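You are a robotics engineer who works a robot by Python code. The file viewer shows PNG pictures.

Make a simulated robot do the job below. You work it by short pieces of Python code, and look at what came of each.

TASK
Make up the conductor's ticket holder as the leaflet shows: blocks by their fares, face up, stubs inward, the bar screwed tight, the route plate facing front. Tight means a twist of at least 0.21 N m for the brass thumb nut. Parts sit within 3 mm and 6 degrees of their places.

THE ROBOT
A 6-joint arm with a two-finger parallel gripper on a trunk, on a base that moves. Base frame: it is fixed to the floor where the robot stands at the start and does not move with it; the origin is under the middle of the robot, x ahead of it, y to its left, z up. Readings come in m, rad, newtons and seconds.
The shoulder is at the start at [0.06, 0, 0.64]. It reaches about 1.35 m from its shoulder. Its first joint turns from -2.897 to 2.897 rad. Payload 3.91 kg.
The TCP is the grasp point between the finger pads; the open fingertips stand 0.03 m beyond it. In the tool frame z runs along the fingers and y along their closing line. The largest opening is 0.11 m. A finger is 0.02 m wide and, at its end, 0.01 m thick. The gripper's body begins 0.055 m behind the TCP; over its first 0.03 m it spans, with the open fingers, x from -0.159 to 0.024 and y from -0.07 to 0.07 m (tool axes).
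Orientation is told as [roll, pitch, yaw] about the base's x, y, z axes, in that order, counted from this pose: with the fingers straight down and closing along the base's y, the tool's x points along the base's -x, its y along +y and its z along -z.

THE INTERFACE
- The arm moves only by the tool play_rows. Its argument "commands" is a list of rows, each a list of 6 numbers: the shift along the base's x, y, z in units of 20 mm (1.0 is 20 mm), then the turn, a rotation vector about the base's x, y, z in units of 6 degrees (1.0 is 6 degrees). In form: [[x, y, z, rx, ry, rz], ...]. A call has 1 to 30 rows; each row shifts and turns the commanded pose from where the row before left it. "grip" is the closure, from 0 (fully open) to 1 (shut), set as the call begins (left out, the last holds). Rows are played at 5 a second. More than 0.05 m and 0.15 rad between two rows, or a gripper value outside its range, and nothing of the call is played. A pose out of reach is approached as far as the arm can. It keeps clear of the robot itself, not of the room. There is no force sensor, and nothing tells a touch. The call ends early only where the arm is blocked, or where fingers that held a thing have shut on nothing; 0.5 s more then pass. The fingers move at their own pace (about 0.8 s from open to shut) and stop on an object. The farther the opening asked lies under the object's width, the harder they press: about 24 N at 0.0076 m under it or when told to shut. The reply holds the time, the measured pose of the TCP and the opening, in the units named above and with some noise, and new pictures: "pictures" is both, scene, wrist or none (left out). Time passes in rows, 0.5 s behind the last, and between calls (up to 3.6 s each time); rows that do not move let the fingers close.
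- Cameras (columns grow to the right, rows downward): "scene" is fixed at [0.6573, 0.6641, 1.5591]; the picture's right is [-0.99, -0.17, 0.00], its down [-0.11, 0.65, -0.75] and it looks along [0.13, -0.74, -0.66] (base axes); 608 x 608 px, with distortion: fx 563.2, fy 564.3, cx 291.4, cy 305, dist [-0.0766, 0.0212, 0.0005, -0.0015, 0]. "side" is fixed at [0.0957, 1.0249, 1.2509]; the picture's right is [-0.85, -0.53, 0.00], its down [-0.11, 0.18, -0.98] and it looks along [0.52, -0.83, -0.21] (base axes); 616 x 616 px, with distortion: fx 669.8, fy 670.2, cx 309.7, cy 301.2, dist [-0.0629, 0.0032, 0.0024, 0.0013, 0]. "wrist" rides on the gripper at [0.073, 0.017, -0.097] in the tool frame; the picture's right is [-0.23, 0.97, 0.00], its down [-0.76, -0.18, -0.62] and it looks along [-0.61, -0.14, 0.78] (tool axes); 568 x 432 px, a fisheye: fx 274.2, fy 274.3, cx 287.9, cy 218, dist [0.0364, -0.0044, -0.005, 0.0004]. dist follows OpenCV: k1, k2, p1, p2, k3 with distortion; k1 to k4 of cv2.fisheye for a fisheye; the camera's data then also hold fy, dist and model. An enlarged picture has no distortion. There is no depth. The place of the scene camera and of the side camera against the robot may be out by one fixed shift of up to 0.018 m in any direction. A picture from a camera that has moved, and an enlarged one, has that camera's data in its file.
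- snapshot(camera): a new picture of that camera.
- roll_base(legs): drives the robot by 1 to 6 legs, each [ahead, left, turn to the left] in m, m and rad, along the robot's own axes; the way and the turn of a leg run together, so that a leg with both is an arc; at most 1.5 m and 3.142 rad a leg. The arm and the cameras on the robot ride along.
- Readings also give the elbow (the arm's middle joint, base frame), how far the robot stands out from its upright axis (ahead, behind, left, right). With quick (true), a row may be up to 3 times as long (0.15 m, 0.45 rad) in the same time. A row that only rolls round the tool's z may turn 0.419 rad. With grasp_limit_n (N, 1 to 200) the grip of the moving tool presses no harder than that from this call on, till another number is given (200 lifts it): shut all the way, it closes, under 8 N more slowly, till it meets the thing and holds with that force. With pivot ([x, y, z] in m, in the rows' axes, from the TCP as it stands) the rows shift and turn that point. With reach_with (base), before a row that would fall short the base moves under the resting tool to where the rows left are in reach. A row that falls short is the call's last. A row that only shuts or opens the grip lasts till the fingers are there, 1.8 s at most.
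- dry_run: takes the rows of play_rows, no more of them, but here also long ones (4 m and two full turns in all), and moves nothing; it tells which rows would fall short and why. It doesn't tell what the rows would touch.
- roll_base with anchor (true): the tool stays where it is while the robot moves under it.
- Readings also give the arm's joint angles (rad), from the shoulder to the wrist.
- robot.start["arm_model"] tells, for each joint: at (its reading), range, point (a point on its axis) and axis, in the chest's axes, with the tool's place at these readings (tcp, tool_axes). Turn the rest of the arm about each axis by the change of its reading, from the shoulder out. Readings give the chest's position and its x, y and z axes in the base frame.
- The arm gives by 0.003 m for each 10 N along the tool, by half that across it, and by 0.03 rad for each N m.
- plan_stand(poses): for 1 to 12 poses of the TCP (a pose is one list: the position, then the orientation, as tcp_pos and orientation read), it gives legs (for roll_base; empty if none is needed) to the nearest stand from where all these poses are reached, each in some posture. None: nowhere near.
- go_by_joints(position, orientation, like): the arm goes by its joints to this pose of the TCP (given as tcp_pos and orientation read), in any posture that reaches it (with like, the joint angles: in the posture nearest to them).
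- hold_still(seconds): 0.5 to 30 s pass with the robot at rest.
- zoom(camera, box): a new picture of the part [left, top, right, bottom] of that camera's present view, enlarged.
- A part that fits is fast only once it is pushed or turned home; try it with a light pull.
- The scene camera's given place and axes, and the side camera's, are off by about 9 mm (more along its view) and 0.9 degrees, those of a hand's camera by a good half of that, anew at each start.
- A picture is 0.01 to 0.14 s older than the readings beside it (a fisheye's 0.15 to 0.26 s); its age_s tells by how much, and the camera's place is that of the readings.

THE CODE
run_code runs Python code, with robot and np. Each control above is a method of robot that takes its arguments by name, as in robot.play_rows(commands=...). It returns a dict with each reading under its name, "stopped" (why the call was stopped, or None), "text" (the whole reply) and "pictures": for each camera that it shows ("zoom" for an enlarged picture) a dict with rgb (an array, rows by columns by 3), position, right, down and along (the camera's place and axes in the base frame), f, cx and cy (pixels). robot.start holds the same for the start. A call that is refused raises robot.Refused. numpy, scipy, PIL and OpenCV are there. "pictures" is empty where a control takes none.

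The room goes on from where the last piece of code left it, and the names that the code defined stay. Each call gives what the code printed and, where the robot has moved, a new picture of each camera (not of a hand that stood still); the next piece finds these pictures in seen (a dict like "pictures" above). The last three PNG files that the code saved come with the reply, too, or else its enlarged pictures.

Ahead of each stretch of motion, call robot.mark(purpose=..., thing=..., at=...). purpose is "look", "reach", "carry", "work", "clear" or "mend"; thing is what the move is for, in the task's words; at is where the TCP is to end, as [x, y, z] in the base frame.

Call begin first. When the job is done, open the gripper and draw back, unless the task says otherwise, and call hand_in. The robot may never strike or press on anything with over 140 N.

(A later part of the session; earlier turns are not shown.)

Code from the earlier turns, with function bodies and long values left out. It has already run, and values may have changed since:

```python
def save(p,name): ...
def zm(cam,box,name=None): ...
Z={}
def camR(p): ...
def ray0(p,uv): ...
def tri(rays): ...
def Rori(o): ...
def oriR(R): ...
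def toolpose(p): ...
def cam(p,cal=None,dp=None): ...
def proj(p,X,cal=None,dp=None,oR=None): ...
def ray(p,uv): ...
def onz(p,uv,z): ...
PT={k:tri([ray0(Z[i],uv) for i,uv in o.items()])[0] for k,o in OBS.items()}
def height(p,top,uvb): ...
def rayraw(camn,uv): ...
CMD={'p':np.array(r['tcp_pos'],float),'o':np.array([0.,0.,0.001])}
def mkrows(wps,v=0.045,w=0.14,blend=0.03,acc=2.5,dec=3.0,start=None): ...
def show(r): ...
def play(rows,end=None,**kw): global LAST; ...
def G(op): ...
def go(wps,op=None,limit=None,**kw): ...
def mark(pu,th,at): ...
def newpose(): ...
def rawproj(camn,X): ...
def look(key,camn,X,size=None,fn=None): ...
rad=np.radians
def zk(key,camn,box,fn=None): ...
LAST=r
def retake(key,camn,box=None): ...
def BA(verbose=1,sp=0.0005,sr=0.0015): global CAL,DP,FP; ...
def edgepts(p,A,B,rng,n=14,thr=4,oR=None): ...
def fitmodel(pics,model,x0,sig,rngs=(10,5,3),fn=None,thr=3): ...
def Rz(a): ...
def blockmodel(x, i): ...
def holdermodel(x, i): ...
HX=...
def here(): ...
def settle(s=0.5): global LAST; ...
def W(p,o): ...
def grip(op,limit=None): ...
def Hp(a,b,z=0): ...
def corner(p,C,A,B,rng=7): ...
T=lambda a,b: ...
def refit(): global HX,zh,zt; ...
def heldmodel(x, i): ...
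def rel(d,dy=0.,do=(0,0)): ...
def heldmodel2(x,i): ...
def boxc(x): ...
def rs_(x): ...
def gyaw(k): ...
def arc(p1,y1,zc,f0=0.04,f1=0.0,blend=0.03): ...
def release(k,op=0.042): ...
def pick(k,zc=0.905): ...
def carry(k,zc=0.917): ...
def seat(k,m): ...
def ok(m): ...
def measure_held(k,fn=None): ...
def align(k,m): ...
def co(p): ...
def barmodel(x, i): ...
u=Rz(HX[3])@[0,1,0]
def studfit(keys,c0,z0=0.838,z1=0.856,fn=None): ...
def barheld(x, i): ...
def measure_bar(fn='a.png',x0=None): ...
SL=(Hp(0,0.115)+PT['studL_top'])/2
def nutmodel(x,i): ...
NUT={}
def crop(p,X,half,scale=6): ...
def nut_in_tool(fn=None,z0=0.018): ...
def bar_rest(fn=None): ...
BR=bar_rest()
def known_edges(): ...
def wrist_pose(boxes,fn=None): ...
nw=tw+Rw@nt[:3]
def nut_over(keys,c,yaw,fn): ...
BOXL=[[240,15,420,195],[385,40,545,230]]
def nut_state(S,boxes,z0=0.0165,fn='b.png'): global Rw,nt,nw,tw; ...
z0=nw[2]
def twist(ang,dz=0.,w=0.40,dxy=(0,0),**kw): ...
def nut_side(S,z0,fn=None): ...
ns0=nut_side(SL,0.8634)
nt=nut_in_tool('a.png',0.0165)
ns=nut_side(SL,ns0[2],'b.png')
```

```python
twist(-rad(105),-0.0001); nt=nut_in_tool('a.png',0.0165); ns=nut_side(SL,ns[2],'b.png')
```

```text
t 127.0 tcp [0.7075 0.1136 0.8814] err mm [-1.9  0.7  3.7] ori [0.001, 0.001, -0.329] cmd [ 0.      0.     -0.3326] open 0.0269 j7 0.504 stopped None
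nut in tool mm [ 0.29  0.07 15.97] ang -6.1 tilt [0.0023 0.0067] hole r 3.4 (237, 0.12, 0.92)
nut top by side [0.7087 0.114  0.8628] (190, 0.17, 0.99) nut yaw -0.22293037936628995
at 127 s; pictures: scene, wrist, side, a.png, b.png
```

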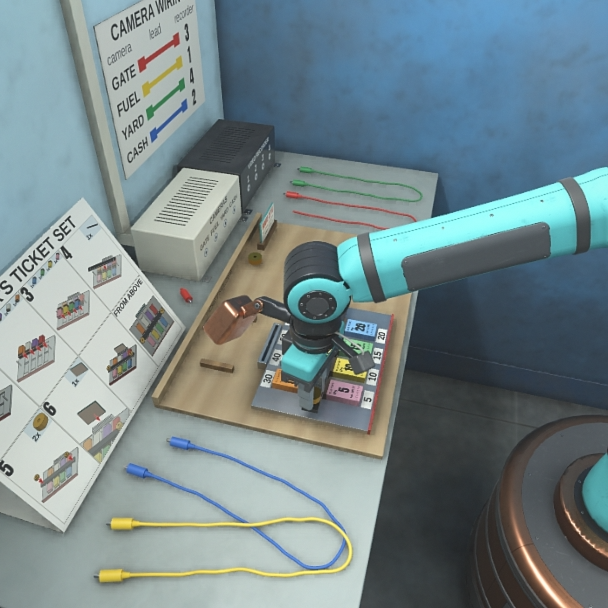

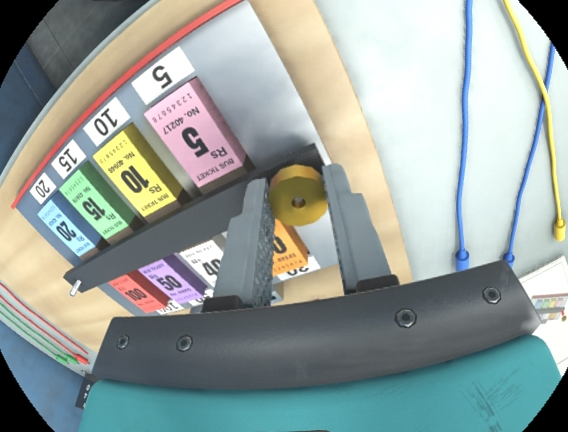

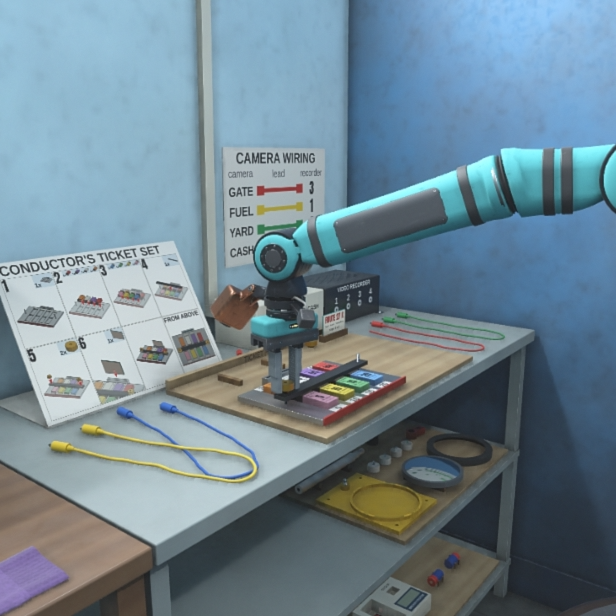

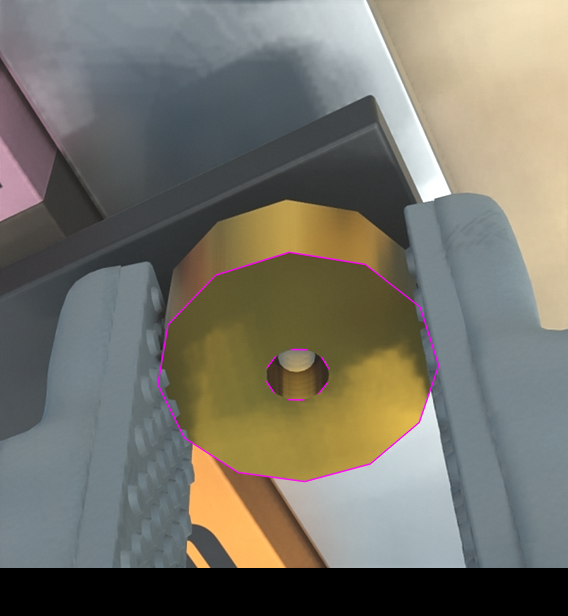

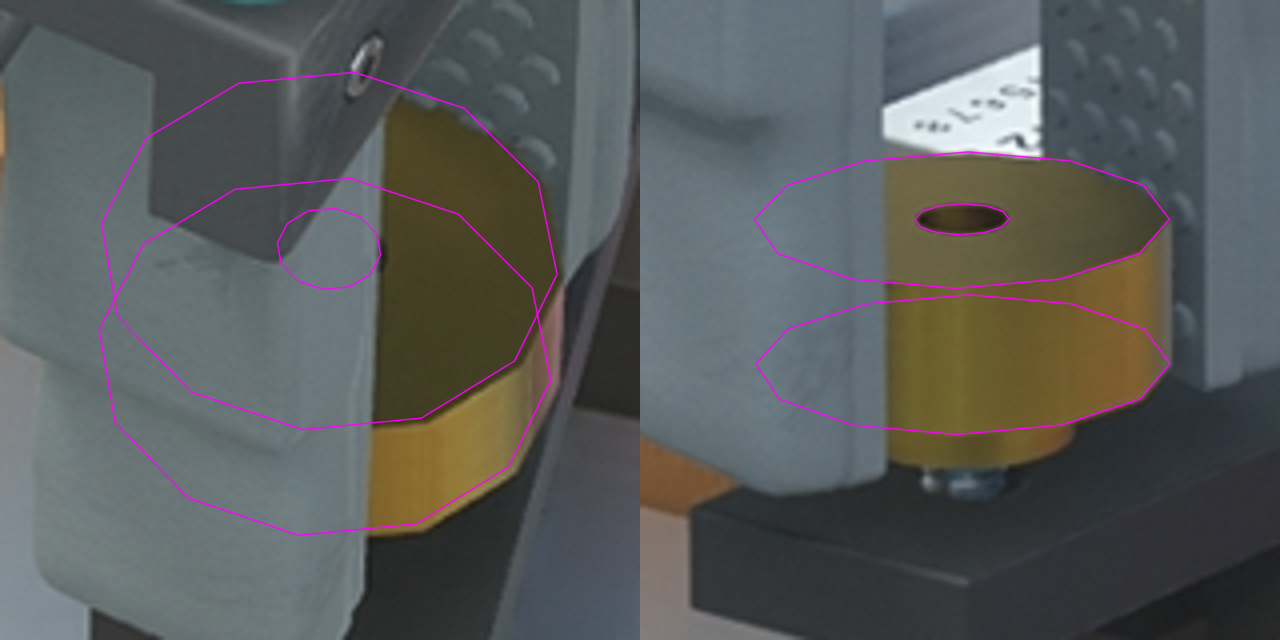

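```python
SL=np.array([0.7083,0.1145,0.8593])
TURN={'L':3.10-CMD['o'][2]}
def stroke(n,ang,**kw):
    twist(-ang,-0.001*ang/(2*np.pi),w=0.41,**kw); TURN[n]+=ang
def rewind(y1,ztop):
    grip(0.039); twist(y1-CMD['o'][2],ztop+0.0170-CMD['p'][2],w=0.41)
a=CMD['o'][2]+2.75; twist(-a,0,w=0.41); TURN['L']+=a
nt=nut_in_tool(None,0.0165); ns=nut_side(SL,ns[2])
rewind(3.114,0.8624); nt=nut_in_tool('a.png',0.0172); ns=nut_side(SL,ns[2],'b.png')
```

```text
t 129.0 tcp [0.7077 0.1138 0.881 ] err mm [-1.7  0.9  3.3] ori [0.002, -0.001, -2.752] cmd [ 0.    0.   -2.75] open 0.0269 j7 2.93 stopped None
nut in tool mm [ 0.19  0.06 16.12] ang -6.0 tilt [0.0018 0.0037] hole r 3.4 (235, 0.15, 0.93)
nut top by side [0.7083 0.1145 0.8626] (103, 0.33, 0.76) nut yaw -2.6475464173041017
t 129.9 tcp [0.708  0.1145 0.8796] err mm [-1.4  1.6  1.9] ori [0.002, -0.001, -2.752] cmd [ 0.    0.   -2.75] open 0.0391 j7 2.93 stopped None
t 133.7 tcp [0.709  0.1149 0.8819] err mm [-0.4  2.   2.5] ori [0.003, 0.0, 3.111] cmd [0.    0.    3.114] open 0.0391 j7 -2.934 stopped None
nut in tool mm [ 0.61 -0.1  17.15] ang -0.9 tilt [0.0025 0.0021] hole r 3.39 (252, 0.07, 1.0)
nut top by side [0.7082 0.1145 0.8627] (195, 0.19, 0.97) nut yaw 3.126271209763471
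at 134 s; pictures: scene, wrist, side, a.png, b.png
```

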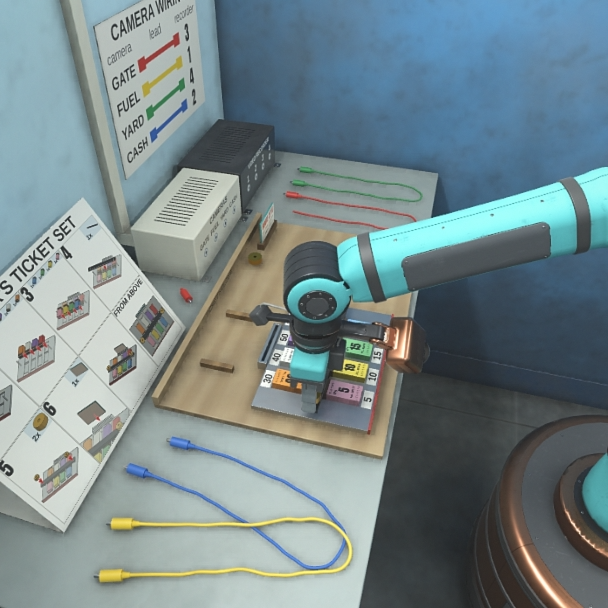

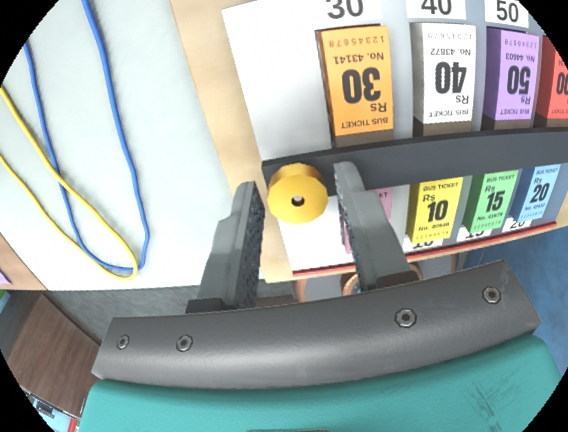

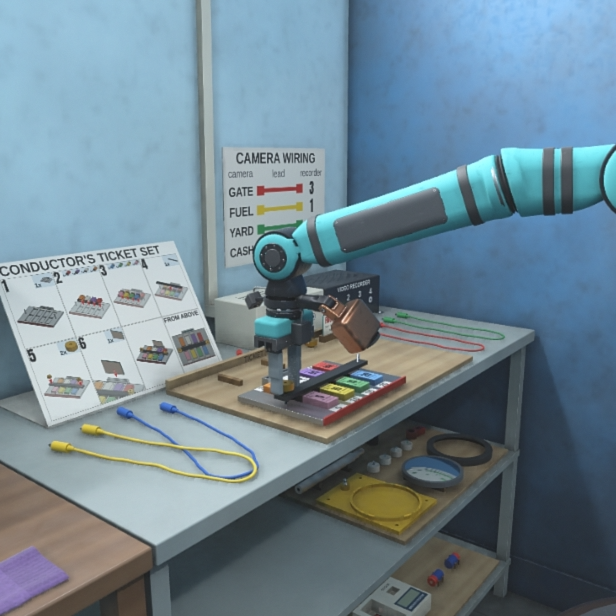

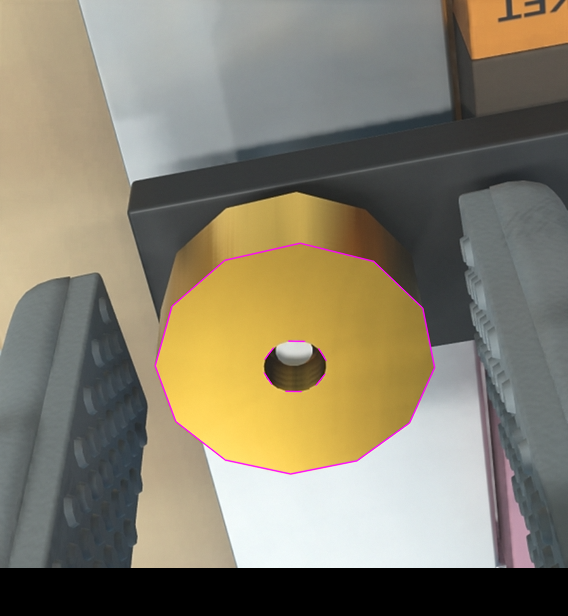

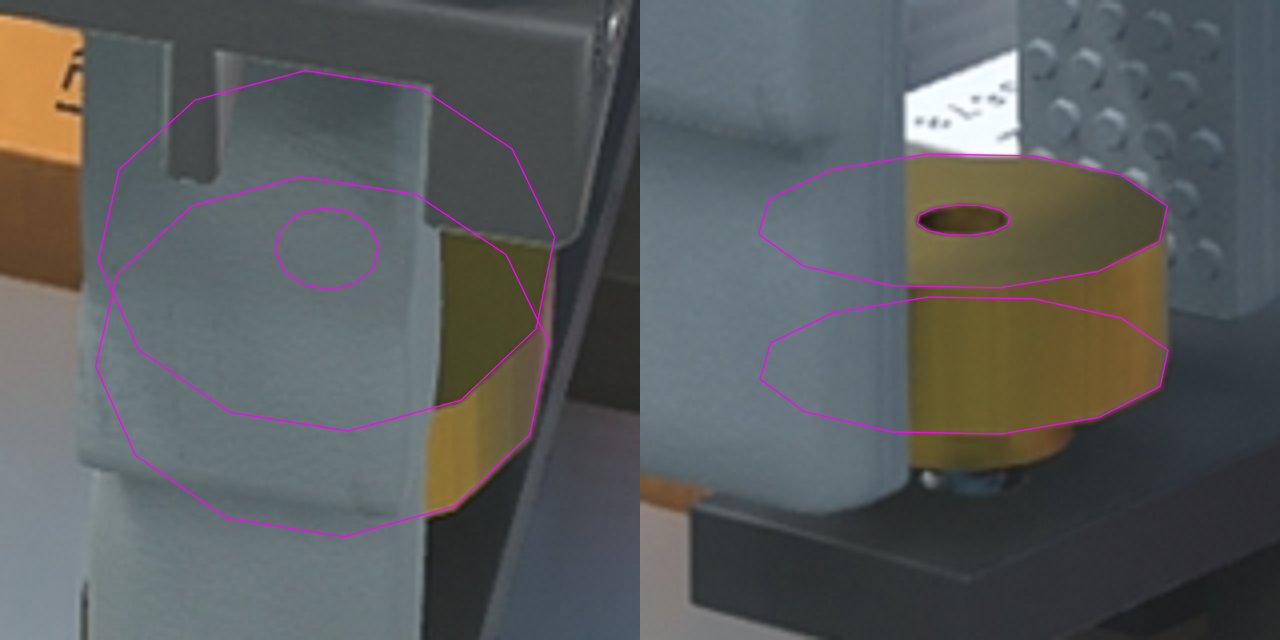

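```python
grip(0.0,limit=10); nt=nut_in_tool(None,0.0172)
stroke('L',5.864,dxy=(-0.0003,0)); nt=nut_in_tool('a.png',0.0172); ns=nut_side(SL,ns[2],'b.png'); print(TURN)
```

```text
t 134.6 tcp [0.709  0.1149 0.8816] err mm [-0.4  2.   2.2] ori [0.003, -0.001, 3.111] cmd [0.    0.    3.114] open 0.0294 j7 -2.934 stopped None
nut in tool mm [ 0.3   0.03 17.44] ang -0.1 tilt [0.0054 0.0037] hole r 3.39 (250, 0.07, 0.99)
t 138.5 tcp [0.7077 0.1147 0.8809] err mm [-1.4  1.8  2.4] ori [0.003, 0.001, -2.754] cmd [ 0.    0.   -2.75] open 0.0294 j7 2.93 stopped None
nut in tool mm [ 0.4   0.06 17.31] ang -0.5 tilt [0.0018 0.0036] hole r 3.39 (247, 0.1, 0.94)
nut top by side [0.7083 0.1145 0.8618] (92, 0.34, 0.72) nut yaw -2.744758962891841
{'L': np.float64(11.713999999999999)}
at 138 s; pictures: scene, wrist, side, a.png, b.png
```

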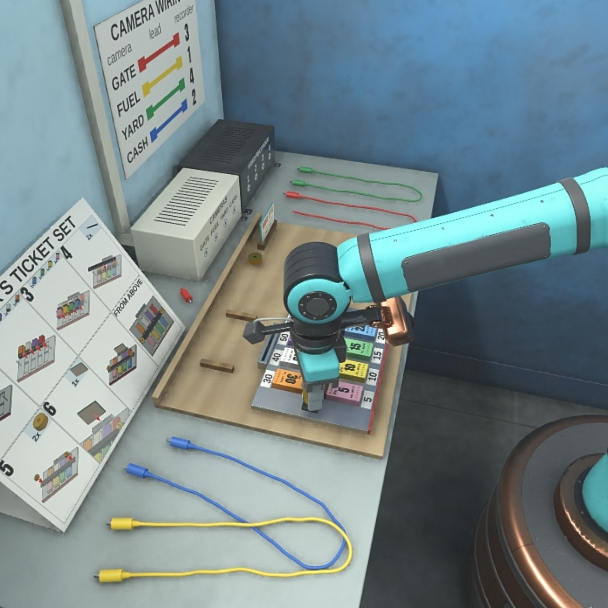

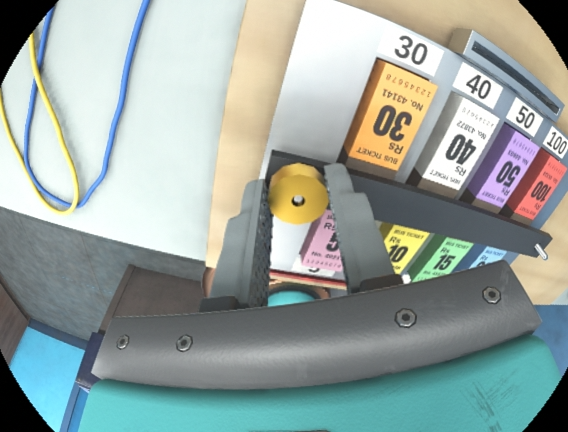

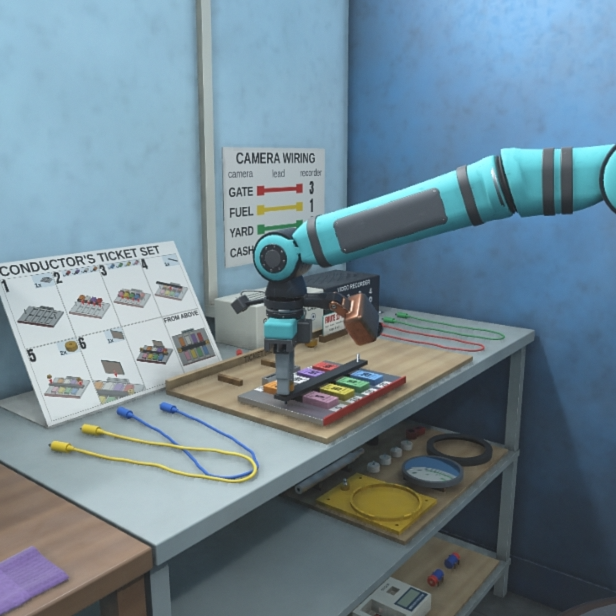

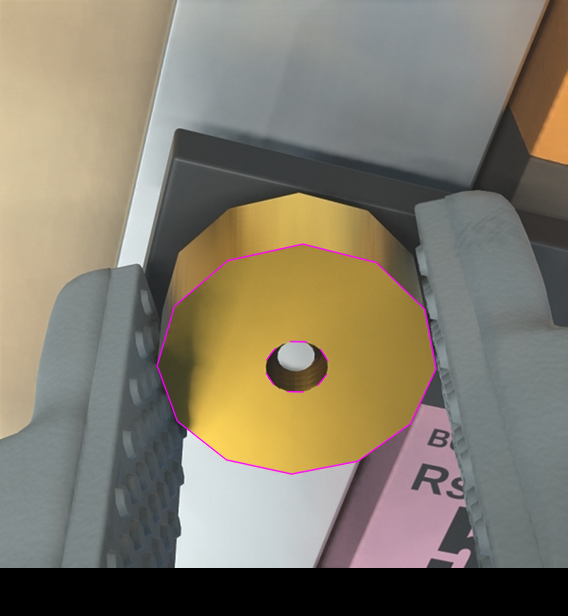

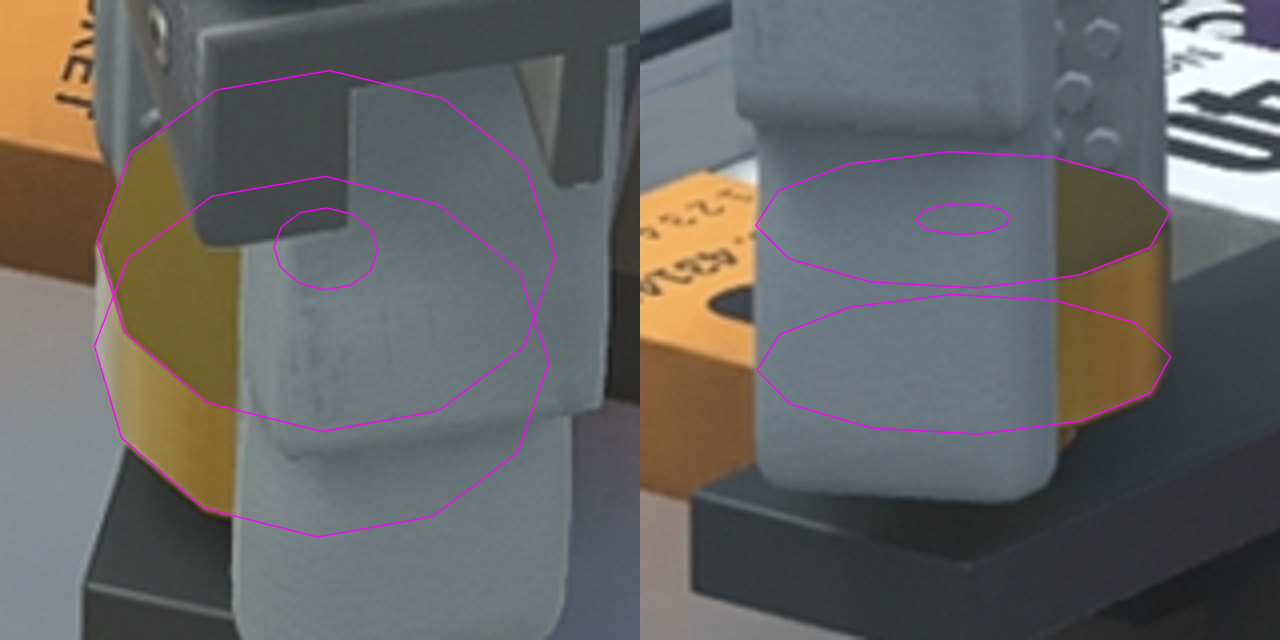

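```python
def cycle(n,S,y1,ang):
    global nt,ns
    rewind(y1,ns[2]-0.0003); grip(0.0); nt=nut_in_tool(None,0.0172); a0=nt[3]; ns=nut_side(S,ns[2],'c.png'); z0=ns[2]
    stroke(n,ang); nt=nut_in_tool('a.png',0.0172); ns=nut_side(S,ns[2],'b.png')
    sl=(np.degrees(nt[3]-a0)+15)%30-15; print('== slip deg',round(sl,1),'down mm',round((z0-ns[2])*1000,2),'turns',TURN[n]/2/np.pi); return abs(sl)<1.5 and z0-ns[2]>0.00012*ang
for i in range(2):
    if not cycle('L',SL,3.012,5.762): break
```

```text
t 139.0 tcp [0.7077 0.1144 0.8805] err mm [-1.4  1.5  2. ] ori [0.001, -0.001, -2.757] cmd [ 0.    0.   -2.75] open 0.0387 j7 2.934 stopped None
t 142.7 tcp [0.7078 0.1145 0.8799] err mm [-1.3  1.6  1.4] ori [0.0, -0.004, 3.01] cmd [0.    0.    3.012] open 0.0387 j7 -2.834 stopped None
t 143.6 tcp [0.7078 0.1148 0.8797] err mm [-1.3  1.9  1.2] ori [0.0, -0.005, 3.012] cmd [0.    0.    3.012] open 0.0287 j7 -2.836 stopped None
nut in tool mm [ 0.32  0.05 16.57] ang -0.0 tilt [0.0006 0.0036] hole r 3.4 (252, 0.11, 0.94)
nut top by side [0.7082 0.1144 0.8618] (186, 0.13, 0.88) nut yaw 3.0123172226143318
t 147.3 tcp [0.7082 0.1145 0.8791] err mm [-0.9  1.6  1.5] ori [0.003, -0.006, -2.753] cmd [ 0.    0.   -2.75] open 0.0285 j7 2.93 stopped None
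nut in tool mm [ 0.33  0.06 16.57] ang 0.8 tilt [0.0025 0.0057] hole r 3.4 (238, 0.11, 0.96)
nut top by side [0.7082 0.1145 0.8609] (91, 0.29, 0.76) nut yaw -2.766440628282182
== slip deg 0.8 down mm 0.94 turns 2.781391785473963
t 147.9 tcp [0.708  0.1142 0.8791] err mm [-1.1  1.3  1.5] ori [-0.002, 0.0, -2.753] cmd [ 0.    0.   -2.75] open 0.0393 j7 2.927 stopped None
t 151.6 tcp [0.7069 0.1151 0.8786] err mm [-2.2  2.2  1. ] ori [0.005, -0.001, 3.013] cmd [0.    0.    3.012] open 0.0393 j7 -2.838 stopped None
t 152.5 tcp [0.7091 0.115  0.8803] err mm [-0.   2.1  2.7] ori [0.002, -0.002, 3.01] cmd [0.    0.    3.012] open 0.0284 j7 -2.833 stopped None
nut in tool mm [ 0.64  0.03 16.76] ang 0.5 tilt [0.0012 0.0034] hole r 3.39 (250, 0.09, 0.95)
nut top by side [0.7081 0.1145 0.8609] (173, 0.26, 0.88) nut yaw 3.001722077032474
t 156.2 tcp [0.7082 0.1149 0.8763] err mm [-0.9  2.  -0.3] ori [0.003, 0.001, -2.756] cmd [ 0.    0.   -2.75] open 0.0274 j7 2.932 stopped None
nut in tool mm [-0.07  0.05 16.6 ] ang 22.2 tilt [0.0008 0.0031] hole r 3.39 (235, 0.11, 0.91)
nut top by side [0.7081 0.1145 0.86  ] (106, 0.13, 0.83) nut yaw -3.143081265825399
== slip deg -8.3 down mm 0.91 turns 3.698442567569464
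at 156 s; pictures: scene, wrist, side, c.png, a.png, b.png
```

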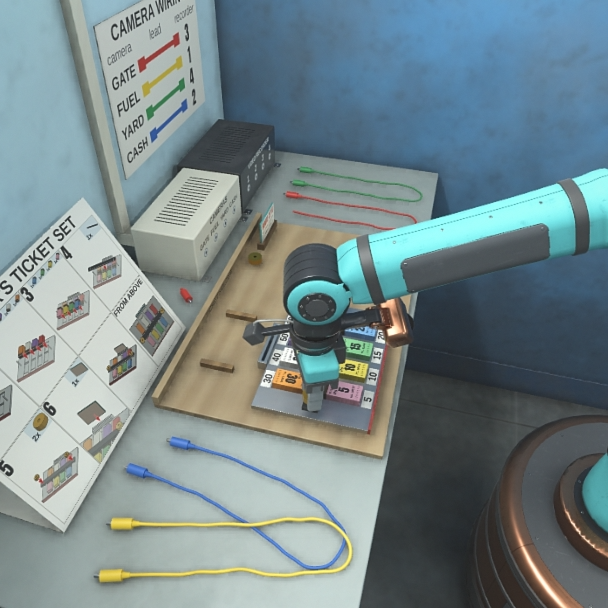

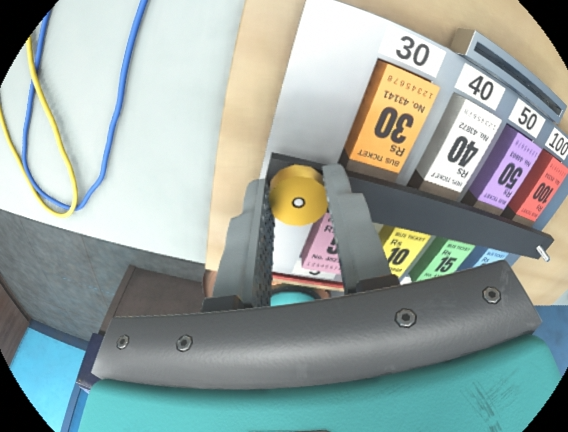

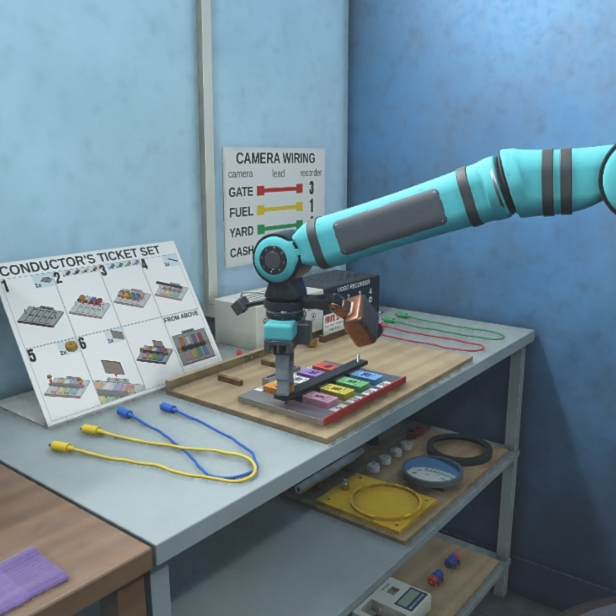

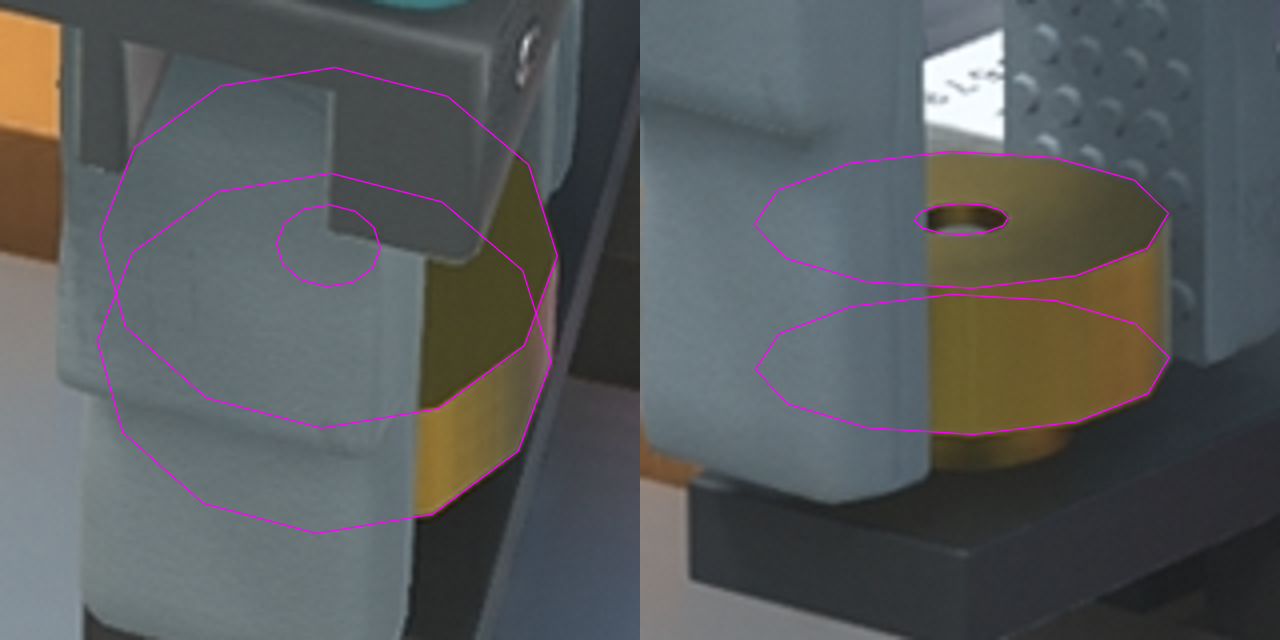

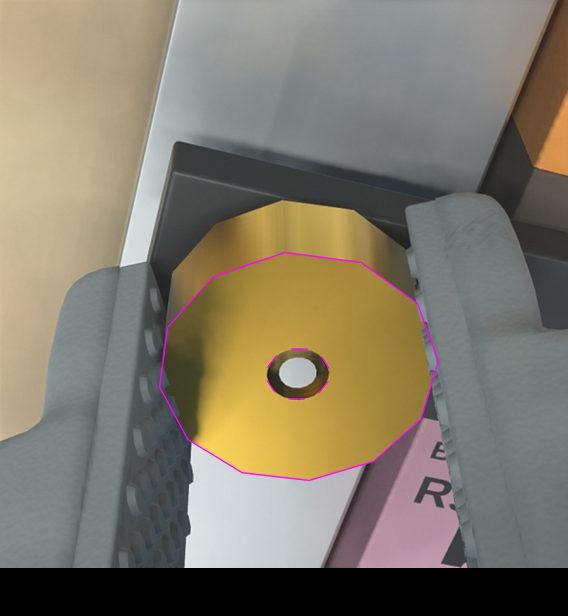

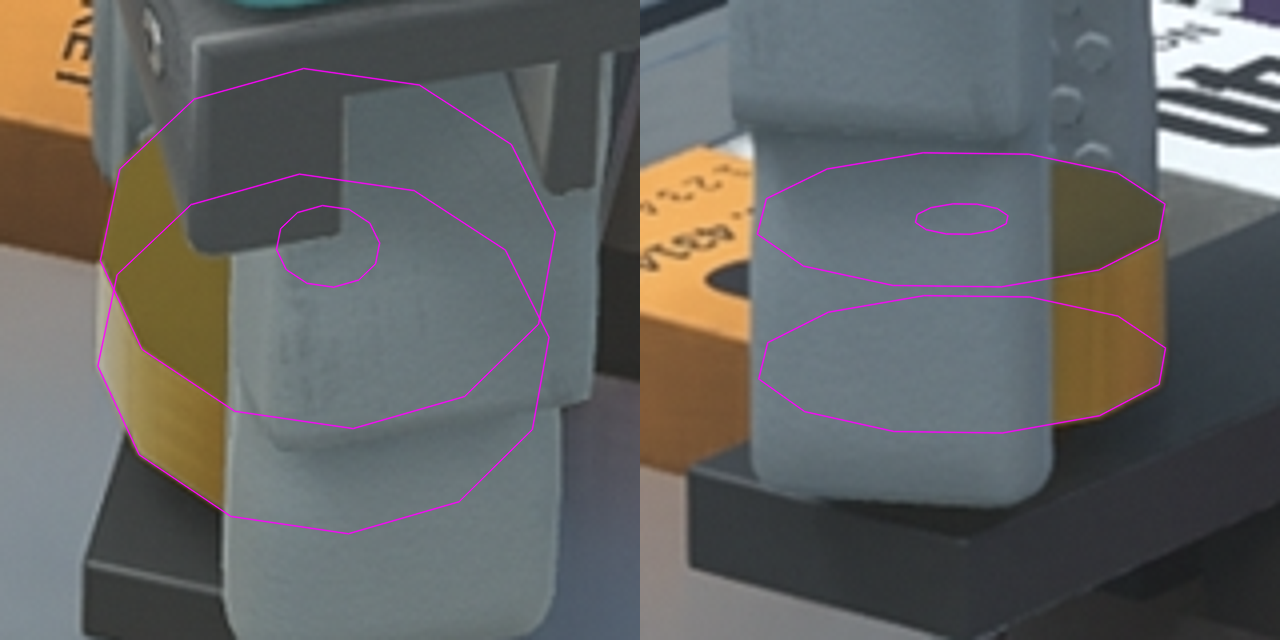

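```python
def bar_end(which=2):
    bc=np.r_[HX[:2],0.8425]; p=look('db2','side',bc-0.085*u)
    x,e=fitmodel([p],lambda x,i:barheld(np.r_[BR[0]+x[0],BR[1],BR[2]+x[1],BR[3:]],2),[0,0],[.002,.003],rngs=(8,4,2)); return np.round(x*1000,2)
def step(n,S,ang,w=0.3):
    global nt,ns
    a0=nt[3]; twist(-ang,-0.001*ang/(2*np.pi),w=w); TURN[n]+=ang
    nt=nut_in_tool('a.png',0.0172); ns=nut_side(S,ns[2],'b.png'); t,o=here()
    sl=(np.degrees(nt[3]-a0)+15)%30-15
    print('== turns',round(TURN[n]/2/np.pi,3),'slip deg',round(sl,2),'yaw lag',round(o[2]-CMD['o'][2],4),'open',LAST['opening'],'top',round(ns[2],5),'bar end',bar_end()); return sl
print(bar_end())
rewind(-2.75+rad(315),ns[2]+0.0002); grip(0.0); nt=nut_in_tool(None,0.0172); ns=nut_side(SL,ns[2],'c.png')
sl=step('L',SL,rad(45))
```

```text
[-0.16  0.04]
t 156.7 tcp [0.7084 0.1133 0.8777] err mm [-0.7  0.4  1.1] ori [0.004, 0.0, -2.749] cmd [ 0.    0.   -2.75] open 0.0395 j7 2.927 stopped None
t 160.4 tcp [0.7077 0.1135 0.8773] err mm [-1.4  0.6  0.1] ori [0.001, -0.006, 2.748] cmd [0.     0.     2.7478] open 0.0395 j7 -2.574 stopped None
t 161.3 tcp [0.7077 0.1138 0.877 ] err mm [-1.4  0.9 -0.2] ori [0.001, -0.002, 2.746] cmd [0.     0.     2.7478] open 0.0277 j7 -2.573 stopped None
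nut in tool mm [ 0.86  0.04 15.83] ang 7.7 tilt [-0.0003  0.0065] hole r 3.39 (236, 0.08, 0.97)
nut top by side [0.7081 0.1144 0.86  ] (201, 0.15, 0.95) nut yaw 2.6112196915513826
t 162.8 tcp [0.707  0.114  0.8771] err mm [-2.1  1.1 -0. ] ori [0.0, -0.005, 1.962] cmd [0.     0.     1.9624] open 0.0277 j7 -1.787 stopped None
nut in tool mm [ 0.82  0.04 15.88] ang 7.6 tilt [-0.0005  0.0053] hole r 3.4 (239, 0.08, 0.94)
nut top by side [0.708  0.1144 0.8599] (219, 0.14, 0.92) nut yaw 1.8286338946285385
== turns 3.823 slip deg -0.08 yaw lag -0.0021 open 0.0277 top 0.85989 bar end [-0.17  0.03]
at 163 s; pictures: scene, wrist, side, c.png, a.png, b.png
```

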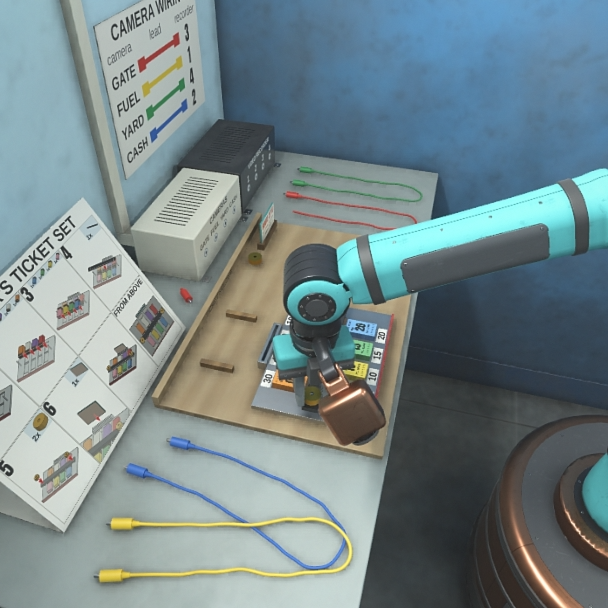

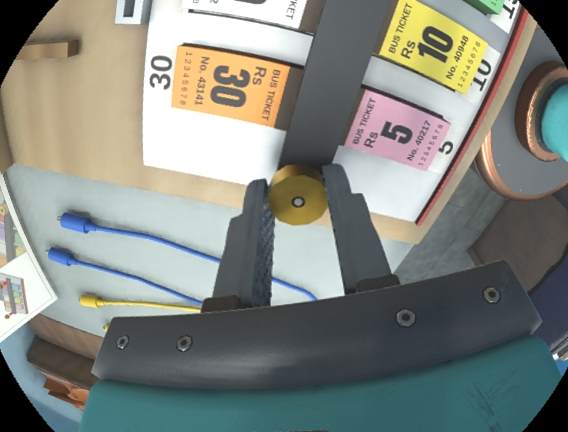

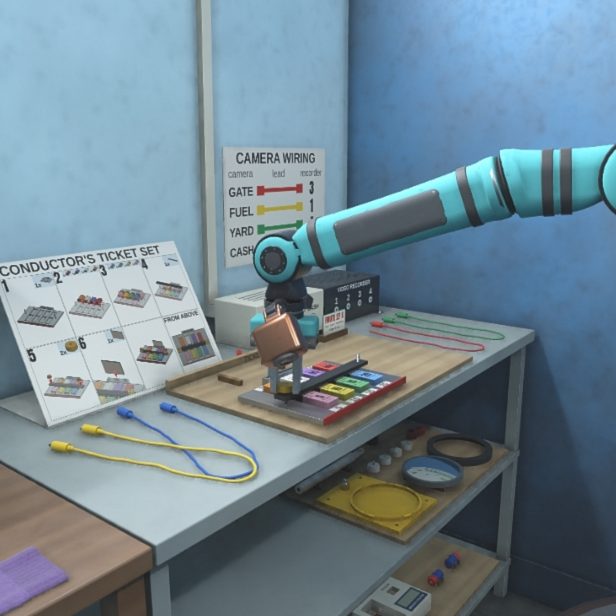

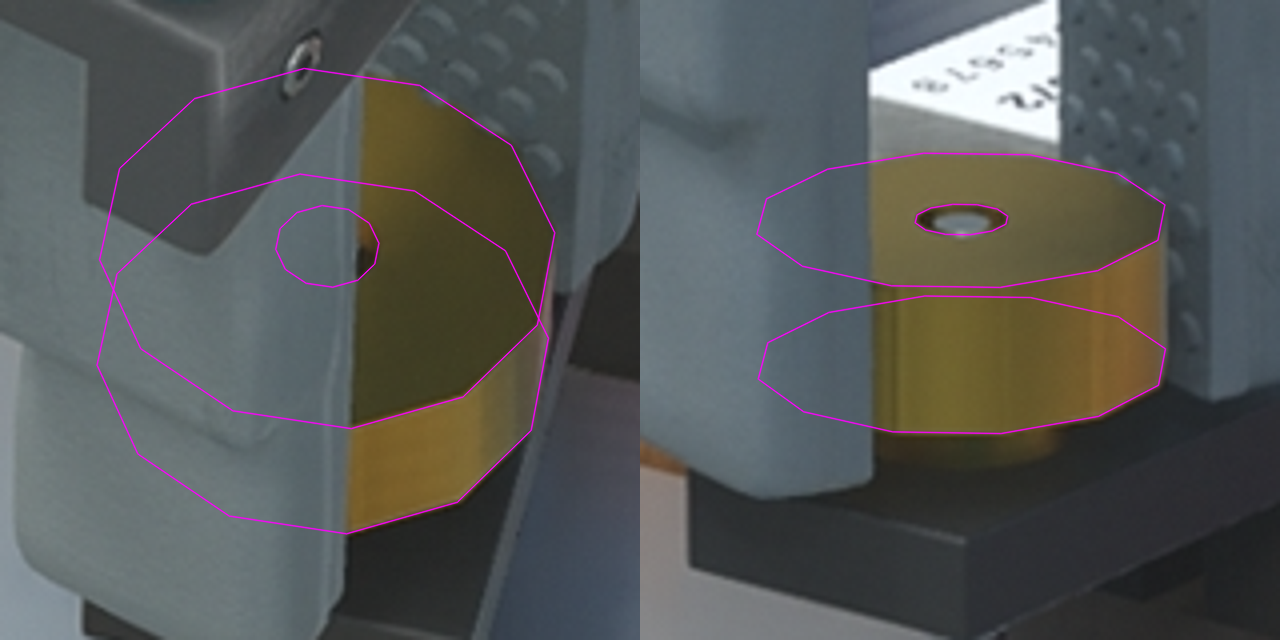

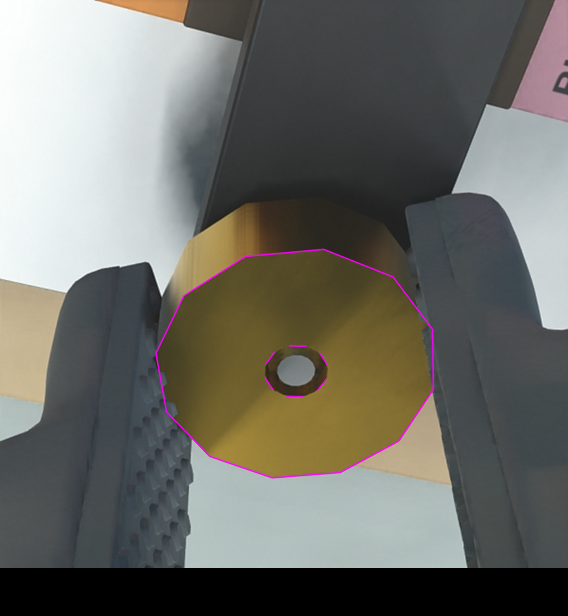

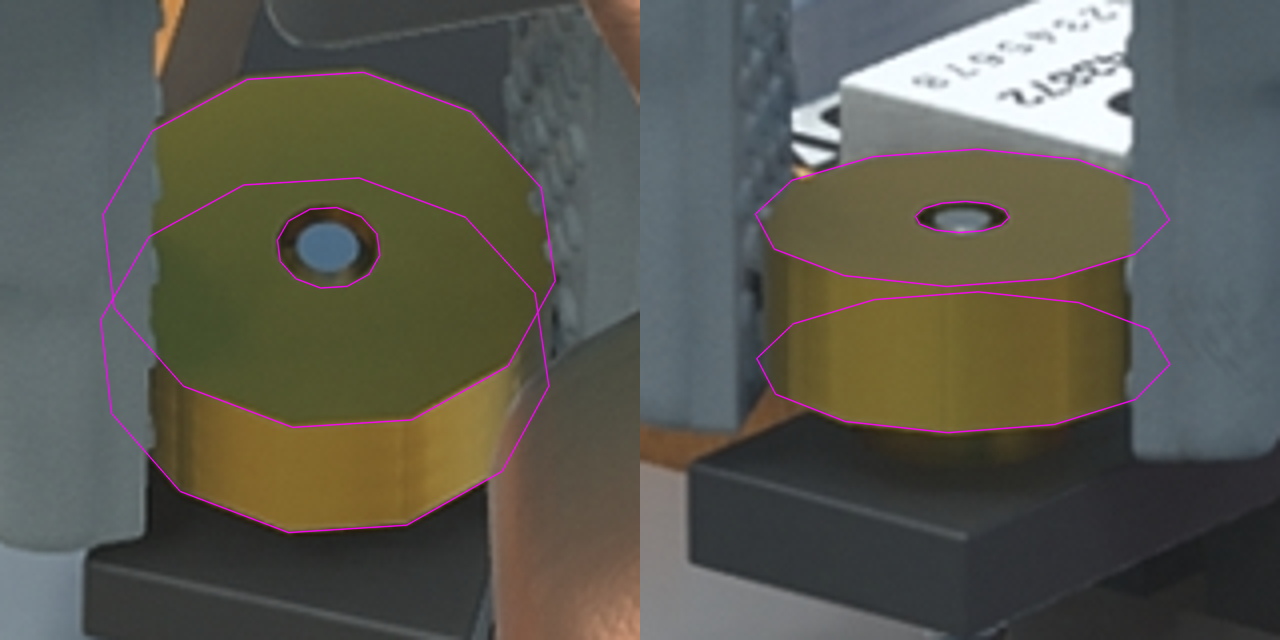

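```python
for i in range(4):
    sl=step('L',SL,rad(70)); be=bar_end()
    if abs(sl)>0.6 or abs(be[1])>0.25: break
```

```text
t 164.5 tcp [0.7075 0.1139 0.877 ] err mm [-1.6  1.   0.1] ori [-0.001, -0.002, 0.741] cmd [0.     0.     0.7407] open 0.0277 j7 -0.564 stopped None
nut in tool mm [ 0.85  0.07 15.78] ang 7.4 tilt [-0.003   0.0051] hole r 3.39 (236, 0.1, 0.96)
nut top by side [0.708  0.1145 0.8597] (110, 0.21, 0.8) nut yaw 0.6114731392208946
== turns 4.018 slip deg -0.22 yaw lag -0.0006 open 0.0277 top 0.85972 bar end [-0.18  0.06]
t 166.1 tcp [0.7082 0.1131 0.8766] err mm [-0.9  0.2 -0.1] ori [0.002, -0.004, -0.48] cmd [ 0.      0.     -0.4811] open 0.0277 j7 0.656 stopped None
nut in tool mm [ 0.75  0.08 15.85] ang 7.3 tilt [0.0021 0.0079] hole r 3.4 (237, 0.09, 0.96)
nut top by side [0.708  0.1145 0.8595] (203, 0.27, 0.9) nut yaw -0.6070771996016894
== turns 4.212 slip deg -0.14 yaw lag 0.0011 open 0.0277 top 0.85949 bar end [0.01 1.27]
at 166 s; pictures: scene, wrist, side, a.png, b.png
```

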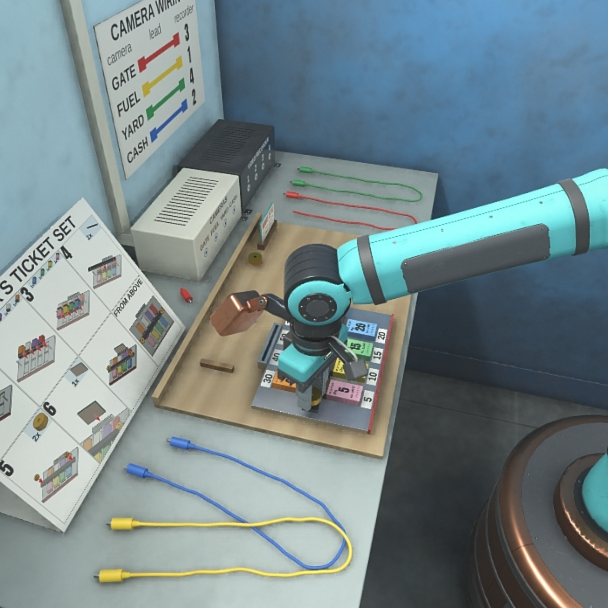

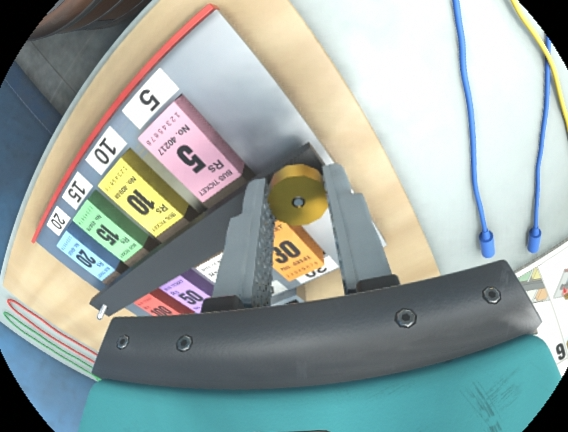

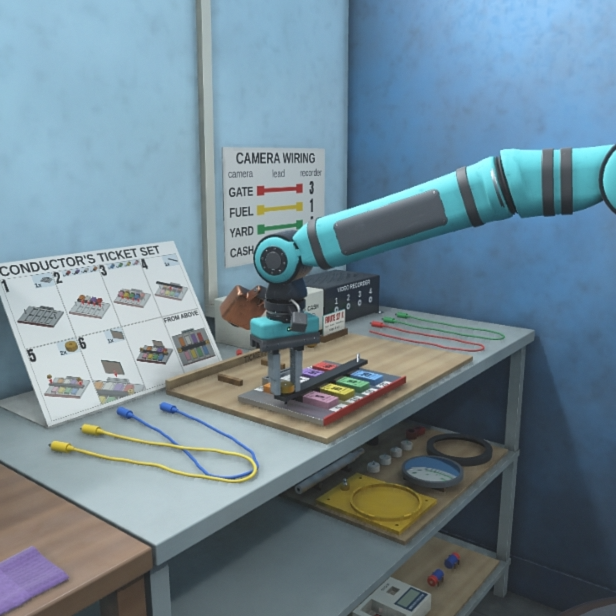

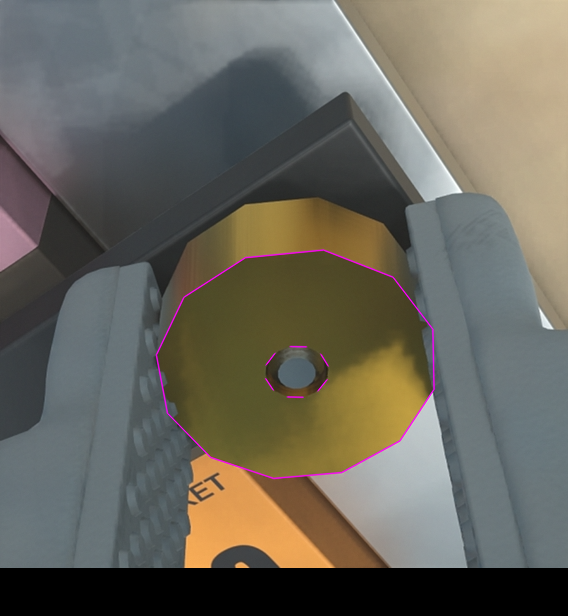

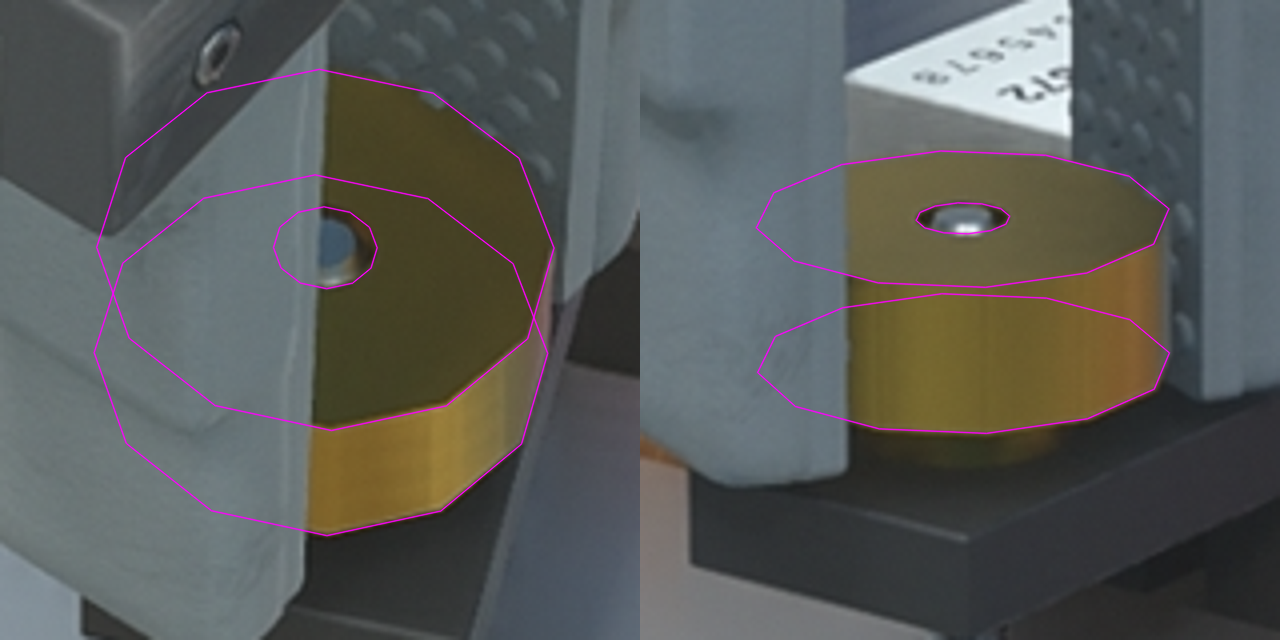

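```python
look('sN','scene',PT['nutA'],fn='a.png'); print(proj(Z['sN'],PT['nutA']))
print('rim',[onz(Z['s1'],uv,0.829) for uv in [(130,108),(0,335)]],[onz(Z['s1'],uv,0.811) for uv in [(0,385),(60,285)]])
print('stand',tri([ray(Z['s1'],(143,294)),ray(Z['d2'],(323,250))]),tri([ray(Z['s1'],(103,288)),ray(Z['d2'],(293,245))]))
print([onz(Z['w1b'],uv,0.811) for uv in [(350,320),(420,200)]])
```

```text
[310.0118 308.1711]
rim [array([ 0.9058, -0.4148,  0.829 ]), array([ 0.9198, -0.2624,  0.829 ])] [array([ 0.9194, -0.2565,  0.811 ]), array([ 0.9122, -0.3198,  0.811 ])]
stand (array([ 0.8764, -0.3004,  0.8248]), [np.float64(0.8720430252997147), np.float64(0.8720430252999188)]) (array([ 0.8918, -0.3026,  0.824 ]), [np.float64(0.7319899755309406), np.float64(0.7319899755311846)])
[array([ 0.9248, -0.2641,  0.811 ]), array([ 0.9258, -0.2194,  0.811 ])]
at 166 s; pictures: a.png
```

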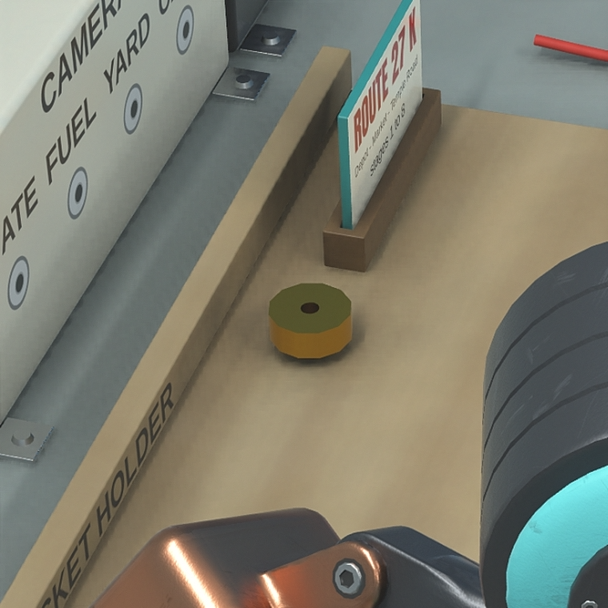

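```python
LSTATE=dict(p=CMD['p'].copy(),yaw=CMD['o'][2],ns=ns.copy(),nt=nt.copy())
release('brass thumb nut',0.039)
g=np.r_[NUT['nutA'][:2],0.8435]; g+=co(g); yw=NUT['nutA'][3]+rad(120)
mark('reach','brass thumb nut',g); rows,end=mkrows(arc(g,yw,0.915,f0=0.15),w=0.147,blend=0.025); print(len(rows)); play(rows,end)
nt=nut_in_tool('c.png',0.017); assert abs(nt[0])<0.0025
r=grip(0.0,limit=200); assert 0.026<r['opening']<0.031
SR=np.array([0.6880,-0.1150,0.8593]); nt=nut_in_tool('c.png',0.017)
h=np.r_[SR[:2],0.895]+[0.001,-0.0004,0]-Rori([0,0,2.77])@np.r_[nt[:2],0]
mark('carry','brass thumb nut',h-[0,0,0.015]); go(arc(h,2.77,0.918,f0=0.0),blend=0.025); settle()
```

```text
t 166.6 tcp [0.7071 0.113  0.8784] err mm [-2.   0.1  1.7] ori [-0.004, 0.003, -0.482] cmd [ 0.      0.     -0.4811] open 0.0394 j7 0.658 stopped None
23
t 172.3 tcp [ 0.8844 -0.2517  0.8427] err mm [-1.4  1.1 -0.8] ori [0.002, -0.006, 2.264] cmd [0.     0.     2.2658] open 0.0394 j7 -2.562 stopped None
nut in tool mm [ 0.82  0.25 15.01] ang -0.2 tilt [0.0027 0.0077] hole r 3.39 (252, 0.06, 1.0)
t 173.3 tcp [ 0.8843 -0.251   0.8422] err mm [-1.5  1.8 -1.3] ori [-0.002, 0.002, 2.264] cmd [0.     0.     2.2658] open 0.029 j7 -2.56 stopped None
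nut in tool mm [ 1.28  0.06 15.52] ang -0.2 tilt [0.0026 0.0071] hole r 3.39 (251, 0.09, 1.0)
t 176.2 tcp [ 0.6874 -0.1125  0.8975] err mm [-0.4  2.4  2.5] ori [-0.001, -0.002, 2.766] cmd [0.   0.   2.77] open 0.029 j7 -2.944 stopped None
at [ 0.6862 -0.1144  0.8959] [ 0.0003 -0.0014  2.7675] open 0.029 off mm [ 1.6 -0.5 -0.9] [-0.0003  0.0014  0.0025] read-cam [0.6 0.8 1.2]
at 177 s; pictures: scene, wrist, side, c.png
```

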